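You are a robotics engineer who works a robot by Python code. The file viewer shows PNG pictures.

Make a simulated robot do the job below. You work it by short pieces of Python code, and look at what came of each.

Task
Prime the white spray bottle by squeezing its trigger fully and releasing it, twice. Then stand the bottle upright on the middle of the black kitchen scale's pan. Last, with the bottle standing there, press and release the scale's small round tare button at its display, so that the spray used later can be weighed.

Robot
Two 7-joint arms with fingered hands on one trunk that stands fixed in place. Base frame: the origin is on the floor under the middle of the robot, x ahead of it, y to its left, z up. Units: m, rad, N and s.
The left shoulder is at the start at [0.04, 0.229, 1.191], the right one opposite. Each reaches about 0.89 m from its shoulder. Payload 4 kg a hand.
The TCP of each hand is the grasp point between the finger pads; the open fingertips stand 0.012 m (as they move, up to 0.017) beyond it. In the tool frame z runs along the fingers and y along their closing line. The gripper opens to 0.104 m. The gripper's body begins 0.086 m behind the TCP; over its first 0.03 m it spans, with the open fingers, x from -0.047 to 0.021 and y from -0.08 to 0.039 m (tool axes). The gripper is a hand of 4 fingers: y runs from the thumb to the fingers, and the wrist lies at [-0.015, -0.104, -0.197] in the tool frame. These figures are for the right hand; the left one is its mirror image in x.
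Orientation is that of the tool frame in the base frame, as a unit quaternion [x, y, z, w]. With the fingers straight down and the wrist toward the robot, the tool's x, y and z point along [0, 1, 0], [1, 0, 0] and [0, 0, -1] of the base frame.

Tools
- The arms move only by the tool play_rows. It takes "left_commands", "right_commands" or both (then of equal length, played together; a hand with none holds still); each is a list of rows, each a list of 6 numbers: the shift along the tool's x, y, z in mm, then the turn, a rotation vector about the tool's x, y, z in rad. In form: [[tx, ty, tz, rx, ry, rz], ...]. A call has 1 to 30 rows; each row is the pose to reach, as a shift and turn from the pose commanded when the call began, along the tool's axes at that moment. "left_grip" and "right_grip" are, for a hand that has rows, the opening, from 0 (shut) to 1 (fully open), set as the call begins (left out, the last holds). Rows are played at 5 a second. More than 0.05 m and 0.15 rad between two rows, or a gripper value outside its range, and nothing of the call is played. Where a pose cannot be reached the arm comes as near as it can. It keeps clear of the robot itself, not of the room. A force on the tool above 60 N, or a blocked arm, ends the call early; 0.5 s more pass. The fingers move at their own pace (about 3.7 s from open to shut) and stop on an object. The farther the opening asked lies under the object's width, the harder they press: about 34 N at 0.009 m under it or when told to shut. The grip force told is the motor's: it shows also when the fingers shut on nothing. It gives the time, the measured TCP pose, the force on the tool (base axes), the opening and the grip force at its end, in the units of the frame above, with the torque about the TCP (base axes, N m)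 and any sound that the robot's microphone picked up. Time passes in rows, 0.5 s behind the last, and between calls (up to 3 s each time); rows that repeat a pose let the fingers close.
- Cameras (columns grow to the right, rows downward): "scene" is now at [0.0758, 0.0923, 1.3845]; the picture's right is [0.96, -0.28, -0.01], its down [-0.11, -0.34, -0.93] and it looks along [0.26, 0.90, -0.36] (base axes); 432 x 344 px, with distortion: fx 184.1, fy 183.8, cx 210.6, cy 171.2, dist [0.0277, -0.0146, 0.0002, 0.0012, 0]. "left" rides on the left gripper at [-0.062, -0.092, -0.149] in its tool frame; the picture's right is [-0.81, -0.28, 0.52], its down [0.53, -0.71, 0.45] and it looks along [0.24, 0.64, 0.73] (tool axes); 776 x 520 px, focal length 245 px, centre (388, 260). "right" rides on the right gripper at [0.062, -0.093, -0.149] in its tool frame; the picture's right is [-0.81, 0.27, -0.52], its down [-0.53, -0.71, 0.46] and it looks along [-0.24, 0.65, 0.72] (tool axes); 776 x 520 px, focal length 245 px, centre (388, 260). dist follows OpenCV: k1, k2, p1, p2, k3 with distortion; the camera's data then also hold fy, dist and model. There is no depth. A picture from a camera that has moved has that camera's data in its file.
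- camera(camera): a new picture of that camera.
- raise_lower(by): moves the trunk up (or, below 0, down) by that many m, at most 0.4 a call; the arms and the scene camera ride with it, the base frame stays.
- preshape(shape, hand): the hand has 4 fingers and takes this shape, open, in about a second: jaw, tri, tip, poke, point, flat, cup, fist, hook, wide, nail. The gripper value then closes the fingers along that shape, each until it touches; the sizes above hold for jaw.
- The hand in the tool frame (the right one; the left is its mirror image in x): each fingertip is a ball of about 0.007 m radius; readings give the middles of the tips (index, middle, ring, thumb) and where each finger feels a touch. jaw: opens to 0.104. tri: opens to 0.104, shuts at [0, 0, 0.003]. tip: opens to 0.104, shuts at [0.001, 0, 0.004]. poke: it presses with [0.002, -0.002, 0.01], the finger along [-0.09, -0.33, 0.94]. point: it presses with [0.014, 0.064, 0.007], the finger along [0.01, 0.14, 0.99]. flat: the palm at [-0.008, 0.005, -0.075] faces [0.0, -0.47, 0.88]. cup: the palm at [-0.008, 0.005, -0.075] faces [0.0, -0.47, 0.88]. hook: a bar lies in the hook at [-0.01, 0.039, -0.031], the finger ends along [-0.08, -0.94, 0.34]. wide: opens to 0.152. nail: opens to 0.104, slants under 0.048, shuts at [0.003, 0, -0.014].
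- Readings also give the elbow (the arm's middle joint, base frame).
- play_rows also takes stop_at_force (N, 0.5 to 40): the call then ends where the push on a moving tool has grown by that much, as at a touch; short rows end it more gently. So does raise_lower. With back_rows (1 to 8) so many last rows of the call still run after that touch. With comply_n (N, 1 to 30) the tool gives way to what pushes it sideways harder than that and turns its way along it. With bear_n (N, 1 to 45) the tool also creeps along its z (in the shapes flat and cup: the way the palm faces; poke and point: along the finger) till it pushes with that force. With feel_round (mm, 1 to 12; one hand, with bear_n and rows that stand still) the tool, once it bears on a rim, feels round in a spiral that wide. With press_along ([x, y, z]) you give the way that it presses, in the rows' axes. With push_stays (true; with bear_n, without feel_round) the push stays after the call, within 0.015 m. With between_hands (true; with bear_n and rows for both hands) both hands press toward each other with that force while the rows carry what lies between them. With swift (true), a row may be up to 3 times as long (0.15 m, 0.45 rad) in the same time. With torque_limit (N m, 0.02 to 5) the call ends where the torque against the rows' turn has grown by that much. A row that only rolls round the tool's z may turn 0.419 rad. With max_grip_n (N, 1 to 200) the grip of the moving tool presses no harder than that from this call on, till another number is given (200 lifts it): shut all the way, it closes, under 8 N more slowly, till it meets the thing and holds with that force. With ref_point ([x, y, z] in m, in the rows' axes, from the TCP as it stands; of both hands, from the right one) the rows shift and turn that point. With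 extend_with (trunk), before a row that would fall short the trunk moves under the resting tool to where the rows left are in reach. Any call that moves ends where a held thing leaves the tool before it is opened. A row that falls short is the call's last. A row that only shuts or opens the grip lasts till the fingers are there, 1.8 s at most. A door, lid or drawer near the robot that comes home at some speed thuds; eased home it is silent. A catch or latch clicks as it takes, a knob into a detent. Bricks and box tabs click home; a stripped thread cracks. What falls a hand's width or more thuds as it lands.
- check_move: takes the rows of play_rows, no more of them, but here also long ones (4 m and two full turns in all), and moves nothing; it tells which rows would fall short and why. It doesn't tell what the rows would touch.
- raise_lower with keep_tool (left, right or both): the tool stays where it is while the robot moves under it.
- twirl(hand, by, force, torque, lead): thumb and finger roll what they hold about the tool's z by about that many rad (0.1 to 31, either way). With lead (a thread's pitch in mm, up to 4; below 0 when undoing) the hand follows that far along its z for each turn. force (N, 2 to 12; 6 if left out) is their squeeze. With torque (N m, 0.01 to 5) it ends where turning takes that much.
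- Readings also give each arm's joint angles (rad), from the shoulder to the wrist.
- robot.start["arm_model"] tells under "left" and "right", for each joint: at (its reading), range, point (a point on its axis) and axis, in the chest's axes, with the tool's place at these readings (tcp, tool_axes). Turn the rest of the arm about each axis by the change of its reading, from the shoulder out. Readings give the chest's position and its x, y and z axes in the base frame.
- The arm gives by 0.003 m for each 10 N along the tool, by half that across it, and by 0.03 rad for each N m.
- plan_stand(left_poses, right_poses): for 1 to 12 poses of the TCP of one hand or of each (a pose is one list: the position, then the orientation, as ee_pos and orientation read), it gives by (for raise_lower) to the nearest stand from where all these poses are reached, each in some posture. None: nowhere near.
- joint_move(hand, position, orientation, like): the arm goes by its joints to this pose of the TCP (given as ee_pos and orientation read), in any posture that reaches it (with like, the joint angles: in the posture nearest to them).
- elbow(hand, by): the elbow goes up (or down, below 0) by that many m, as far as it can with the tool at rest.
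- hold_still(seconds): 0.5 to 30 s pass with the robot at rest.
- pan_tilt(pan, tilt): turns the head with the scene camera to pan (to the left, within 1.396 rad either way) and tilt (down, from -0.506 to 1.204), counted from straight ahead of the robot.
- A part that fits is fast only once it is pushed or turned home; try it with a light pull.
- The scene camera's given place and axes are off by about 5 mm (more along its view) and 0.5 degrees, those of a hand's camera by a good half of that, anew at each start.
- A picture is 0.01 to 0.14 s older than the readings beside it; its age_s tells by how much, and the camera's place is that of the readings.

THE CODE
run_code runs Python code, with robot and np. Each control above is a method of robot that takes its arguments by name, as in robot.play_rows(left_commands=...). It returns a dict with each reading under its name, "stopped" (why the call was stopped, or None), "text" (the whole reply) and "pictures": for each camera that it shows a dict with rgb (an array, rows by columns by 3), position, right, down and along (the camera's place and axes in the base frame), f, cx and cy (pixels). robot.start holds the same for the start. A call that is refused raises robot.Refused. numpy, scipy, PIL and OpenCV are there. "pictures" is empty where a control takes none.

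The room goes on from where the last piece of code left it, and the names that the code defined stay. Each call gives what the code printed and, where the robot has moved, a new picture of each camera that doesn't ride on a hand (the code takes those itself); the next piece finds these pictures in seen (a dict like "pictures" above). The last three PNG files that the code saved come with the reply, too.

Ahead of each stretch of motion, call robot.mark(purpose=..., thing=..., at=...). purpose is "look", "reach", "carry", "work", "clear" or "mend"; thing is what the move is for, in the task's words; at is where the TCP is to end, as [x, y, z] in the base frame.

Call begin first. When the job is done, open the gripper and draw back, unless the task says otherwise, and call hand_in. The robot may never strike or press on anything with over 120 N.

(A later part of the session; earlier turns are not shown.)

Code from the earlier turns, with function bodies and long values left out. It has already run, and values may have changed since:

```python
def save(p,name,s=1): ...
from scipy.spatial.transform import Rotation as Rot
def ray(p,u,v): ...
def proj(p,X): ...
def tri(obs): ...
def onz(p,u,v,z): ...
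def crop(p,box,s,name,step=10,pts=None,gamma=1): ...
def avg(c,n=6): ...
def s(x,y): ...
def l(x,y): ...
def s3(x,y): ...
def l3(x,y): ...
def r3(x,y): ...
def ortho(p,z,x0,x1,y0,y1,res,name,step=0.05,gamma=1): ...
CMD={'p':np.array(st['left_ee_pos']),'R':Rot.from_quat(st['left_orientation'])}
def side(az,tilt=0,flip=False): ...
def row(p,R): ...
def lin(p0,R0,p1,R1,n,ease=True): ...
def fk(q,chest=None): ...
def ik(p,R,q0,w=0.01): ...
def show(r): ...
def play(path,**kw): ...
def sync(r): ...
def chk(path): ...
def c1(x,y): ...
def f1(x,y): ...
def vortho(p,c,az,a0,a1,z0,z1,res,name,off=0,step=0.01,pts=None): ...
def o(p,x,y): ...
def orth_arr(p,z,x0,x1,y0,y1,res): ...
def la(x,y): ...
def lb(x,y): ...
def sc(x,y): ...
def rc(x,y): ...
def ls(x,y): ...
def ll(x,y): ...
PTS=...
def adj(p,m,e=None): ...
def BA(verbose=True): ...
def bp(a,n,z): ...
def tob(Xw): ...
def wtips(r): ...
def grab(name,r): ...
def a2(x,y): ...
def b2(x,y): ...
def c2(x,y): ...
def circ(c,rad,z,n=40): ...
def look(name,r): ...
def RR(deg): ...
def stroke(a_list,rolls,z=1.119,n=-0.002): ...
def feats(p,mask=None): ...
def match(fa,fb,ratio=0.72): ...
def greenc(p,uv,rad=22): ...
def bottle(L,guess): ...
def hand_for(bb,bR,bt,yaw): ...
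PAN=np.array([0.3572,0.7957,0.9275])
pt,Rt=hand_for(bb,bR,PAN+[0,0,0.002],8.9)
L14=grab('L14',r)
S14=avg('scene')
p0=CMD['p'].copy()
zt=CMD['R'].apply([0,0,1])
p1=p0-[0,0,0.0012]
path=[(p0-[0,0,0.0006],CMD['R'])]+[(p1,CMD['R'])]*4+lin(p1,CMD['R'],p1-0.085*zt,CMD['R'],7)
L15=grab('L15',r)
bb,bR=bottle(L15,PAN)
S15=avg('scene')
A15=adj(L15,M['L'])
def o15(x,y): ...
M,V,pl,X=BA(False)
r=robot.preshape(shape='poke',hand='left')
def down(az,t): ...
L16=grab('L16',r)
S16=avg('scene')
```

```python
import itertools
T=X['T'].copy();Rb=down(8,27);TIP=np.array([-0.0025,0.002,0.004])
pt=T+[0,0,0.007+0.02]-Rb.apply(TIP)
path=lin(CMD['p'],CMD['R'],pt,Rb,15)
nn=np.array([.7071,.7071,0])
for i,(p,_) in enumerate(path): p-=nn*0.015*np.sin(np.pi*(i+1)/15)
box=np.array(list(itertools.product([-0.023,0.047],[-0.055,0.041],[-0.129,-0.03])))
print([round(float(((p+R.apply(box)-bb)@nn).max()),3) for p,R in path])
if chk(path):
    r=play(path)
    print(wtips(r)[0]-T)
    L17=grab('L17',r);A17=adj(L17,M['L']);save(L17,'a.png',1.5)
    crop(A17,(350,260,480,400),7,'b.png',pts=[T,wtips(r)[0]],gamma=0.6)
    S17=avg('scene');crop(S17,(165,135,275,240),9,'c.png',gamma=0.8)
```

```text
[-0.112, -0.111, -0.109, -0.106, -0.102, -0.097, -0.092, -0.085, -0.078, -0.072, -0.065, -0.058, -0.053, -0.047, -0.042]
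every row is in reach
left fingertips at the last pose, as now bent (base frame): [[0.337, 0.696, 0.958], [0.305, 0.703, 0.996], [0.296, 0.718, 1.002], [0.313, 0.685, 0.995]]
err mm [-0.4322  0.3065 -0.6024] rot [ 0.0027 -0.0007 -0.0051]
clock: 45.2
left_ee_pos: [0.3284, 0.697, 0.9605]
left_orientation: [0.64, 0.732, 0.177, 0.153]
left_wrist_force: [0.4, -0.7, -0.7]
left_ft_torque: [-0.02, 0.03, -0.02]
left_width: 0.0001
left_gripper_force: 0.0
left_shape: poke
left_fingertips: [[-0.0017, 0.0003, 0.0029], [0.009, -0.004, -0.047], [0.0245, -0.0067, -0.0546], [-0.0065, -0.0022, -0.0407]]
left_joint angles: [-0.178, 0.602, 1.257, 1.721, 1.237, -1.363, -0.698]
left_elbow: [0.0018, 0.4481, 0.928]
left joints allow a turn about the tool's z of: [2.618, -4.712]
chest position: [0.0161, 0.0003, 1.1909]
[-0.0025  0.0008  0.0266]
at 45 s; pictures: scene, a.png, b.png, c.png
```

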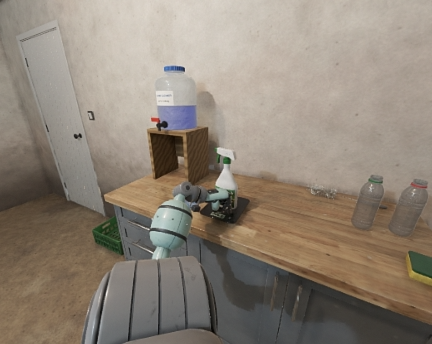

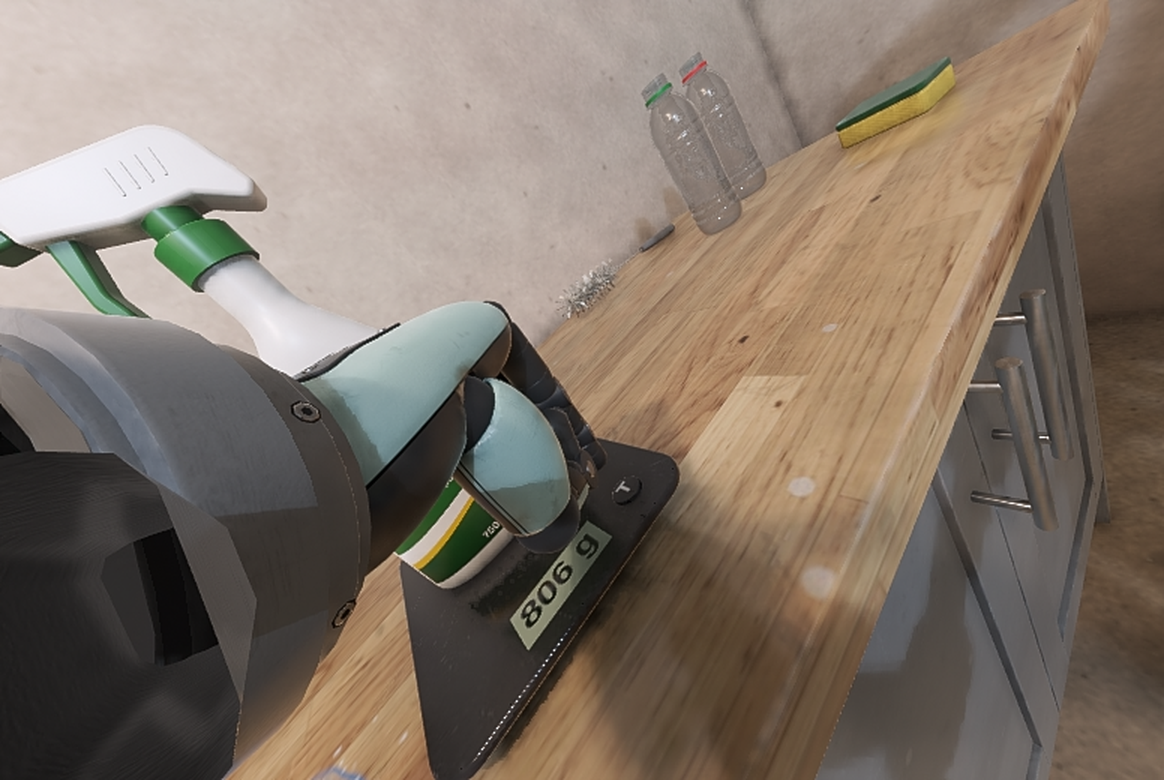

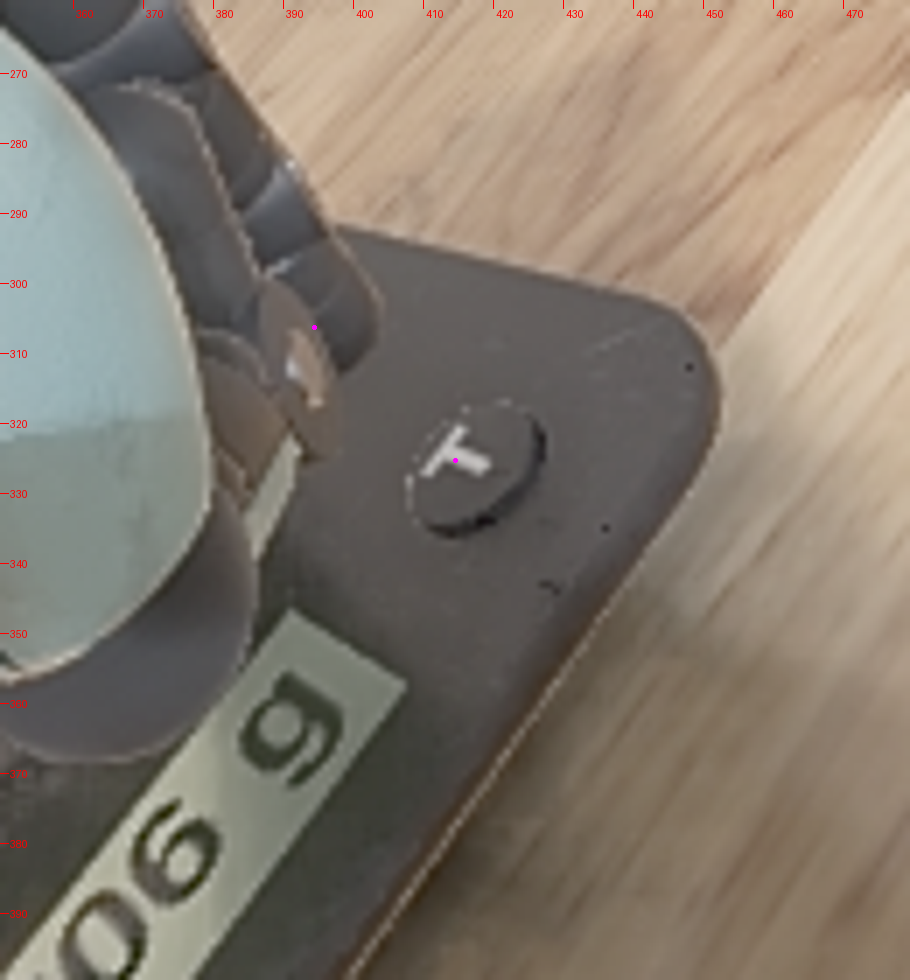

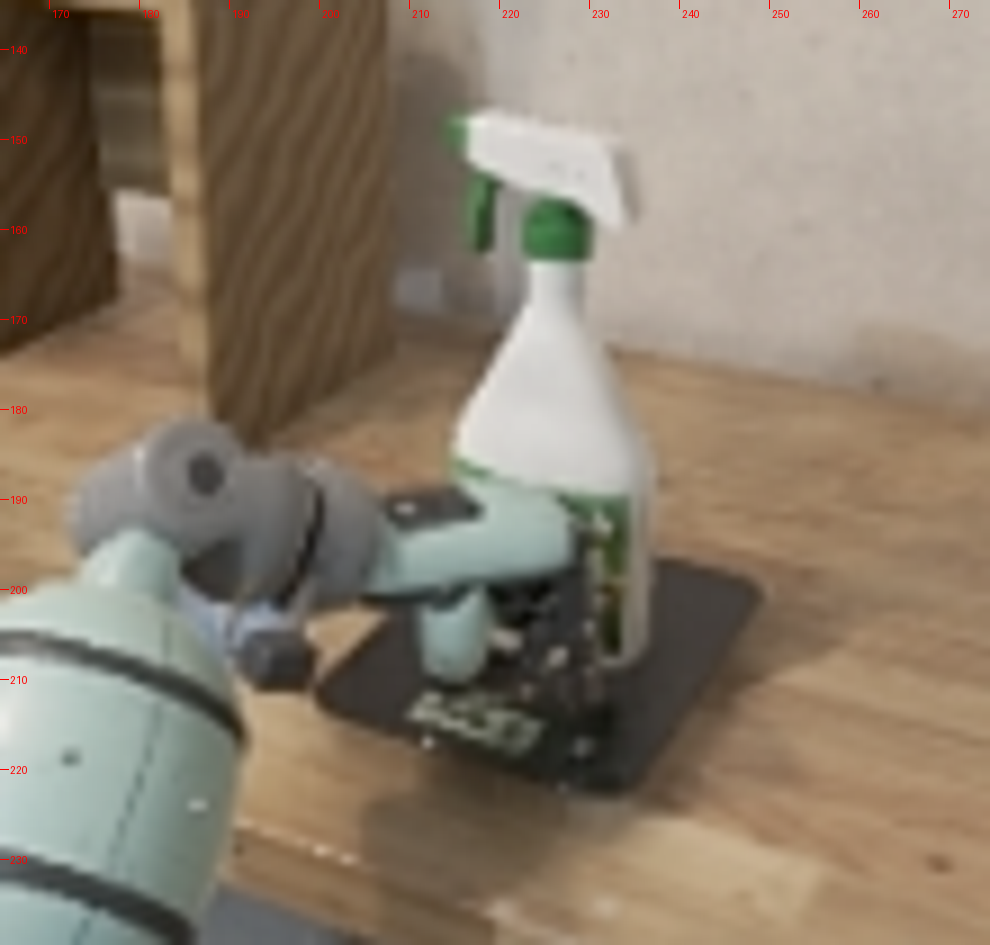

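```python
Tc=np.array([0.3323,0.6937,0.9315])
d=Tc+[0,0,0.007]-wtips(r)[0];pc=CMD['p']+d
hs=[0.015,0.010,0.006,0.0035,0.002,0.0008,-0.0004,-0.0016,-0.0028,-0.004,-0.0052,-0.0064,-0.0075]
path=[(pc+[0,0,h],Rb) for h in hs]+[(pc+[0,0,hs[-1]+h],Rb) for h in (0.006,0.016,0.026)]
robot.mark(purpose='work',thing="scale's tare button",at=(pc-[0,0,0.002]).tolist())
r=play(path,stop_at_force=6,back_rows=3)
print(wtips(r)[0]-Tc)
L18=grab('L18',r);save(L18,'a.png',1.5)
```

```text
err mm [-0.333   2.2408 -1.2529] rot [ 0.0067  0.001  -0.0041]
clock: 49.3
left_ee_pos: [0.3306, 0.6971, 0.9588]
left_orientation: [0.64, 0.732, 0.178, 0.151]
left_wrist_force: [-0.1, -0.3, 0.1]
left_ft_torque: [0.01, -0.02, -0.02]
left_width: 0.0001
left_gripper_force: 0.1
left_shape: poke
left_fingertips: [[-0.0025, -0.0024, 0.0018], [0.009, -0.004, -0.047], [0.0245, -0.0067, -0.0546], [-0.006, -0.0042, -0.0408]]
left_joint angles: [-0.178, 0.602, 1.25, 1.721, 1.237, -1.356, -0.698]
left_elbow: [0.0018, 0.4481, 0.928]
left joints allow a turn about the tool's z of: [2.618, -4.712]
chest position: [0.0162, 0.0002, 1.1909]
heard: click
[-0.0027  0.0008  0.0246]
at 49 s; pictures: scene, a.png
```

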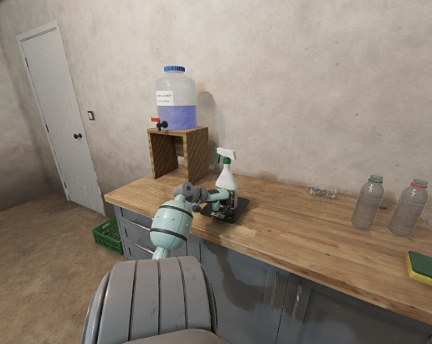

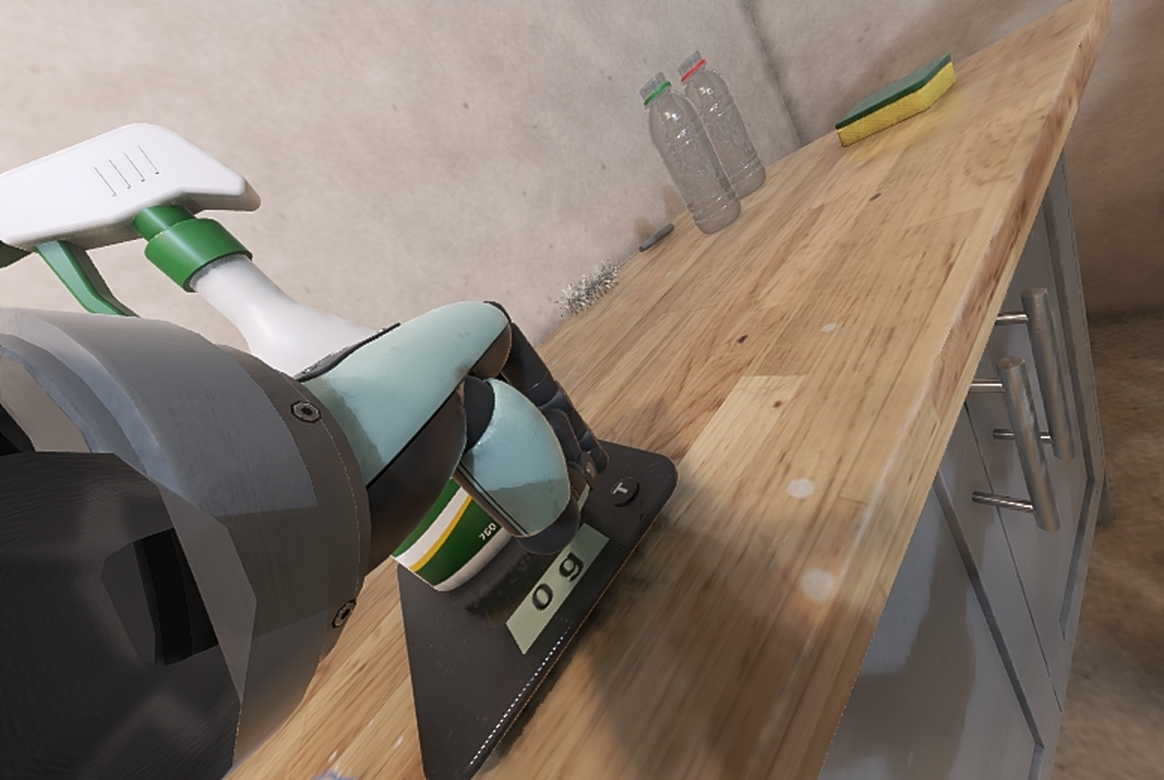

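```python
pe=np.array([0.285,0.615,1.085])
path=lin(CMD['p'],CMD['R'],pe,Rb,8)
if chk(path):
    robot.mark(purpose='clear',thing='black kitchen scale',at=pe.tolist())
    r=play(path)
    r=robot.preshape(shape='jaw',hand='left');print(r['left_width'],r['left_shape'])
    L19=grab('L19',r);save(L19,'a.png',1.5)
    S19=avg('scene');save(S19,'c.png',2.5)
    ortho(adj(L19,M['L']),0.929,0.2,0.5,0.64,0.94,0.0003,'b.png',0.02,gamma=0.7)
```

```text
every row is in reach
left fingertips at the last pose, as now bent (base frame): [[0.284, 0.612, 1.081], [0.259, 0.621, 1.124], [0.251, 0.636, 1.13], [0.264, 0.606, 1.119]]
err mm [-0.2 -0.2 -1.2] rot [ 0.006   0.001  -0.0013]
clock: 51.3
left_ee_pos: [0.2848, 0.6148, 1.0838]
left_orientation: [0.639, 0.733, 0.178, 0.151]
left_wrist_force: [-0.4, 0.1, 0.8]
left_ft_torque: [0.02, -0.01, 0.01]
left_width: 0.0001
left_gripper_force: 0.0
left_shape: poke
left_fingertips: [[-0.0032, 0.0002, 0.0029], [0.009, -0.004, -0.047], [0.0245, -0.0067, -0.0546], [-0.0065, -0.0031, -0.0415]]
left_joint angles: [-0.241, 0.672, 1.445, 2.112, 1.318, -1.609, -0.305]
left_elbow: [-0.018, 0.4668, 0.944]
left joints allow a turn about the tool's z of: [2.269, -1.92]
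chest position: [0.0158, -0.0005, 1.1907]
0.0935 jaw
at 53 s; pictures: scene, a.png, c.png, b.png
```

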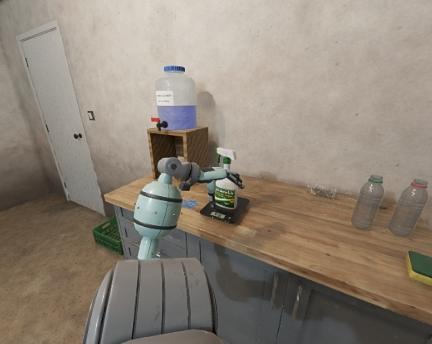

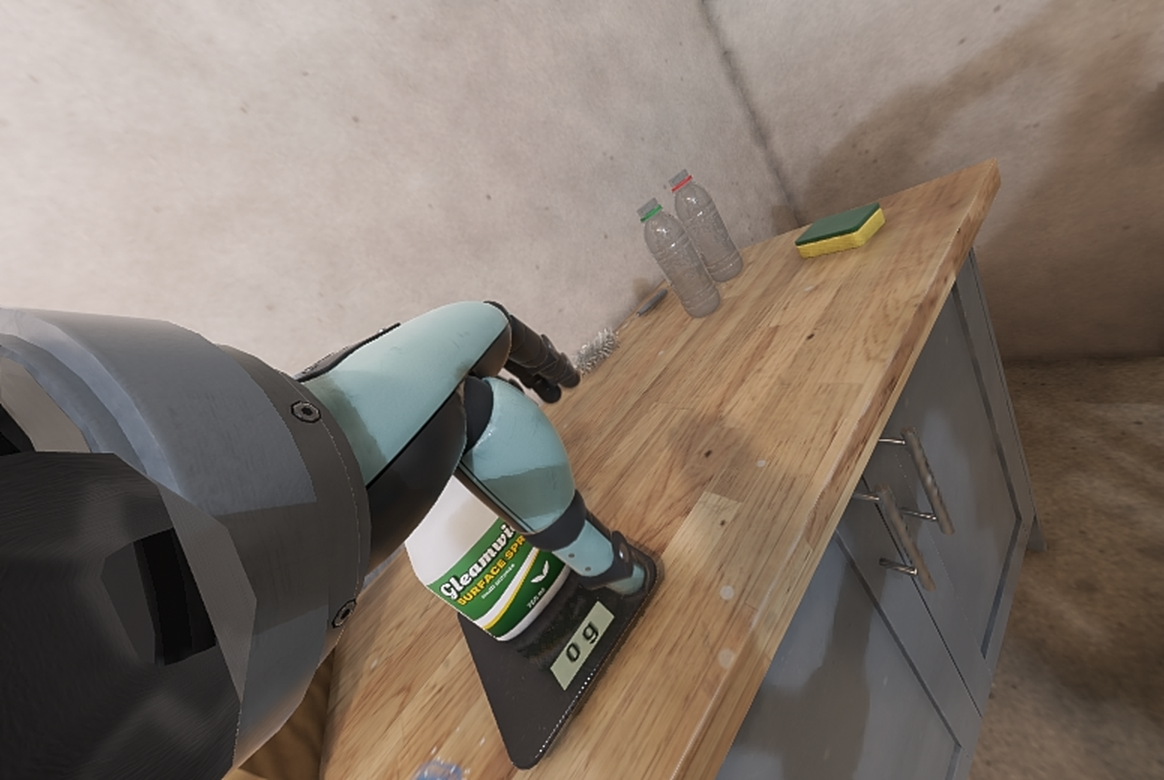

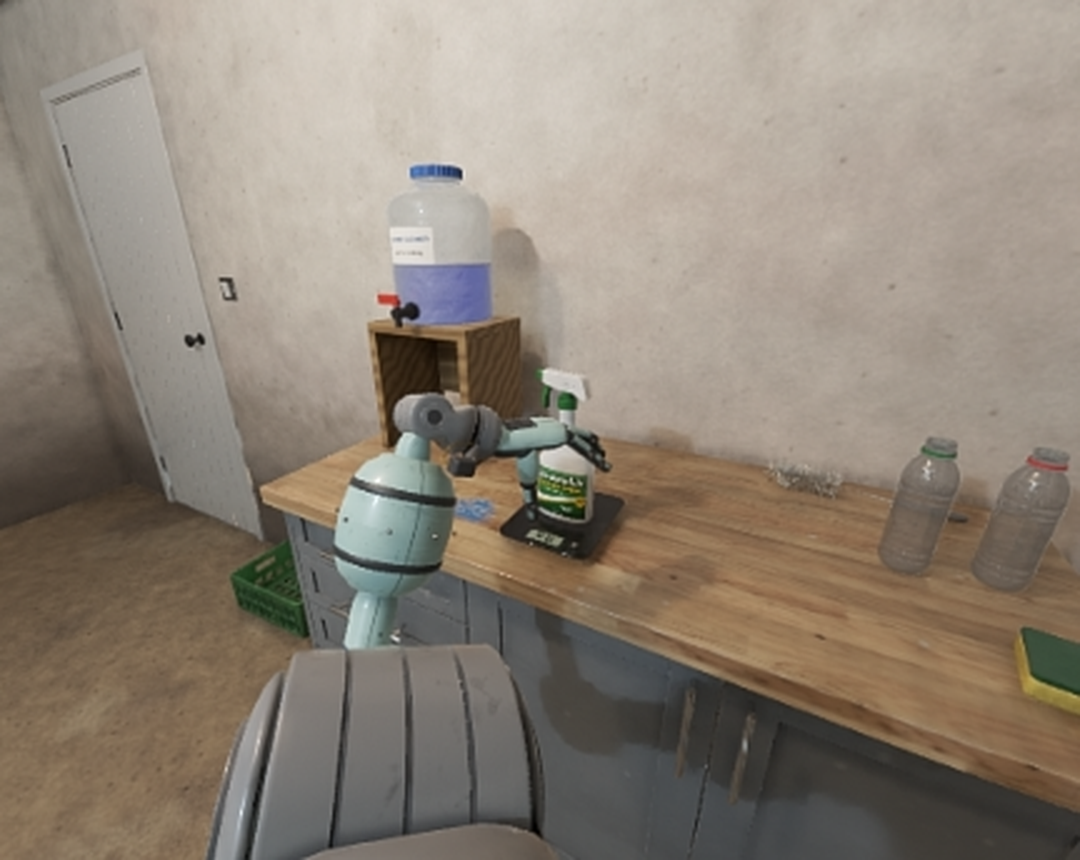

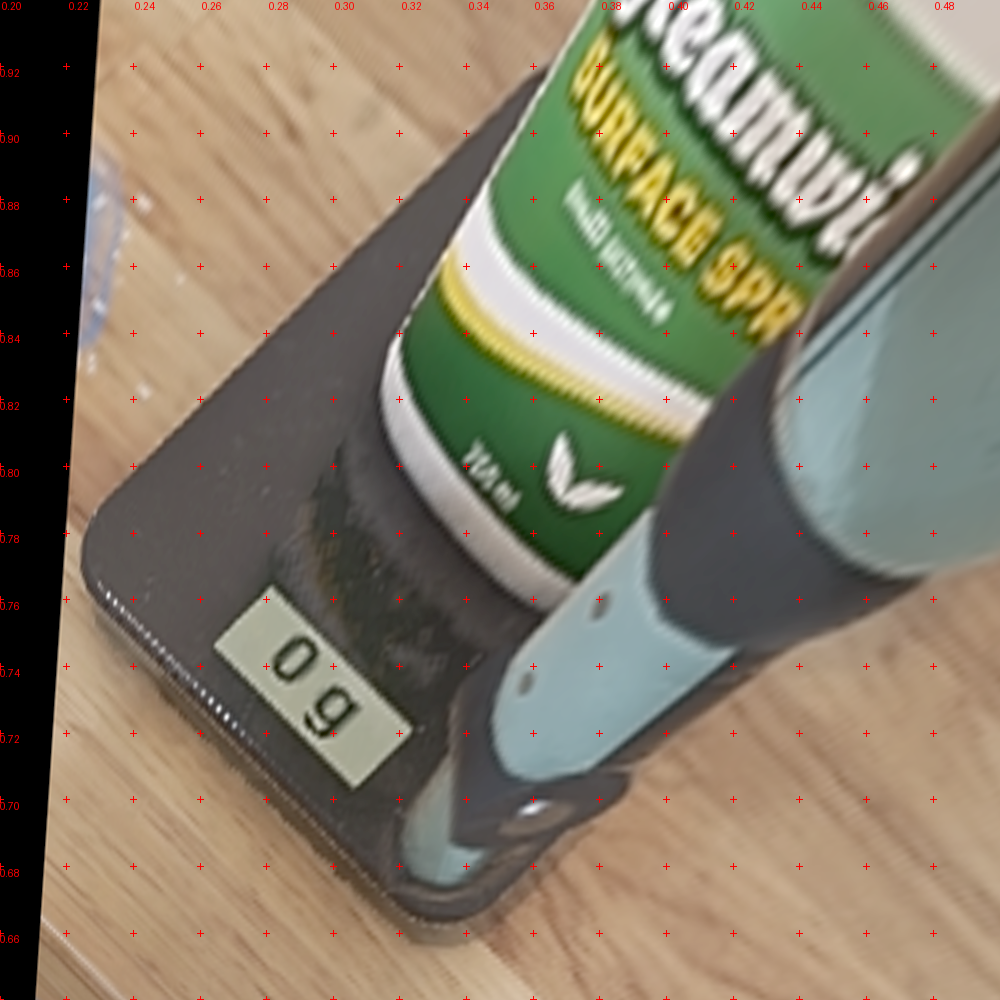

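Request:
hand_in()

```text
Handed in.
```

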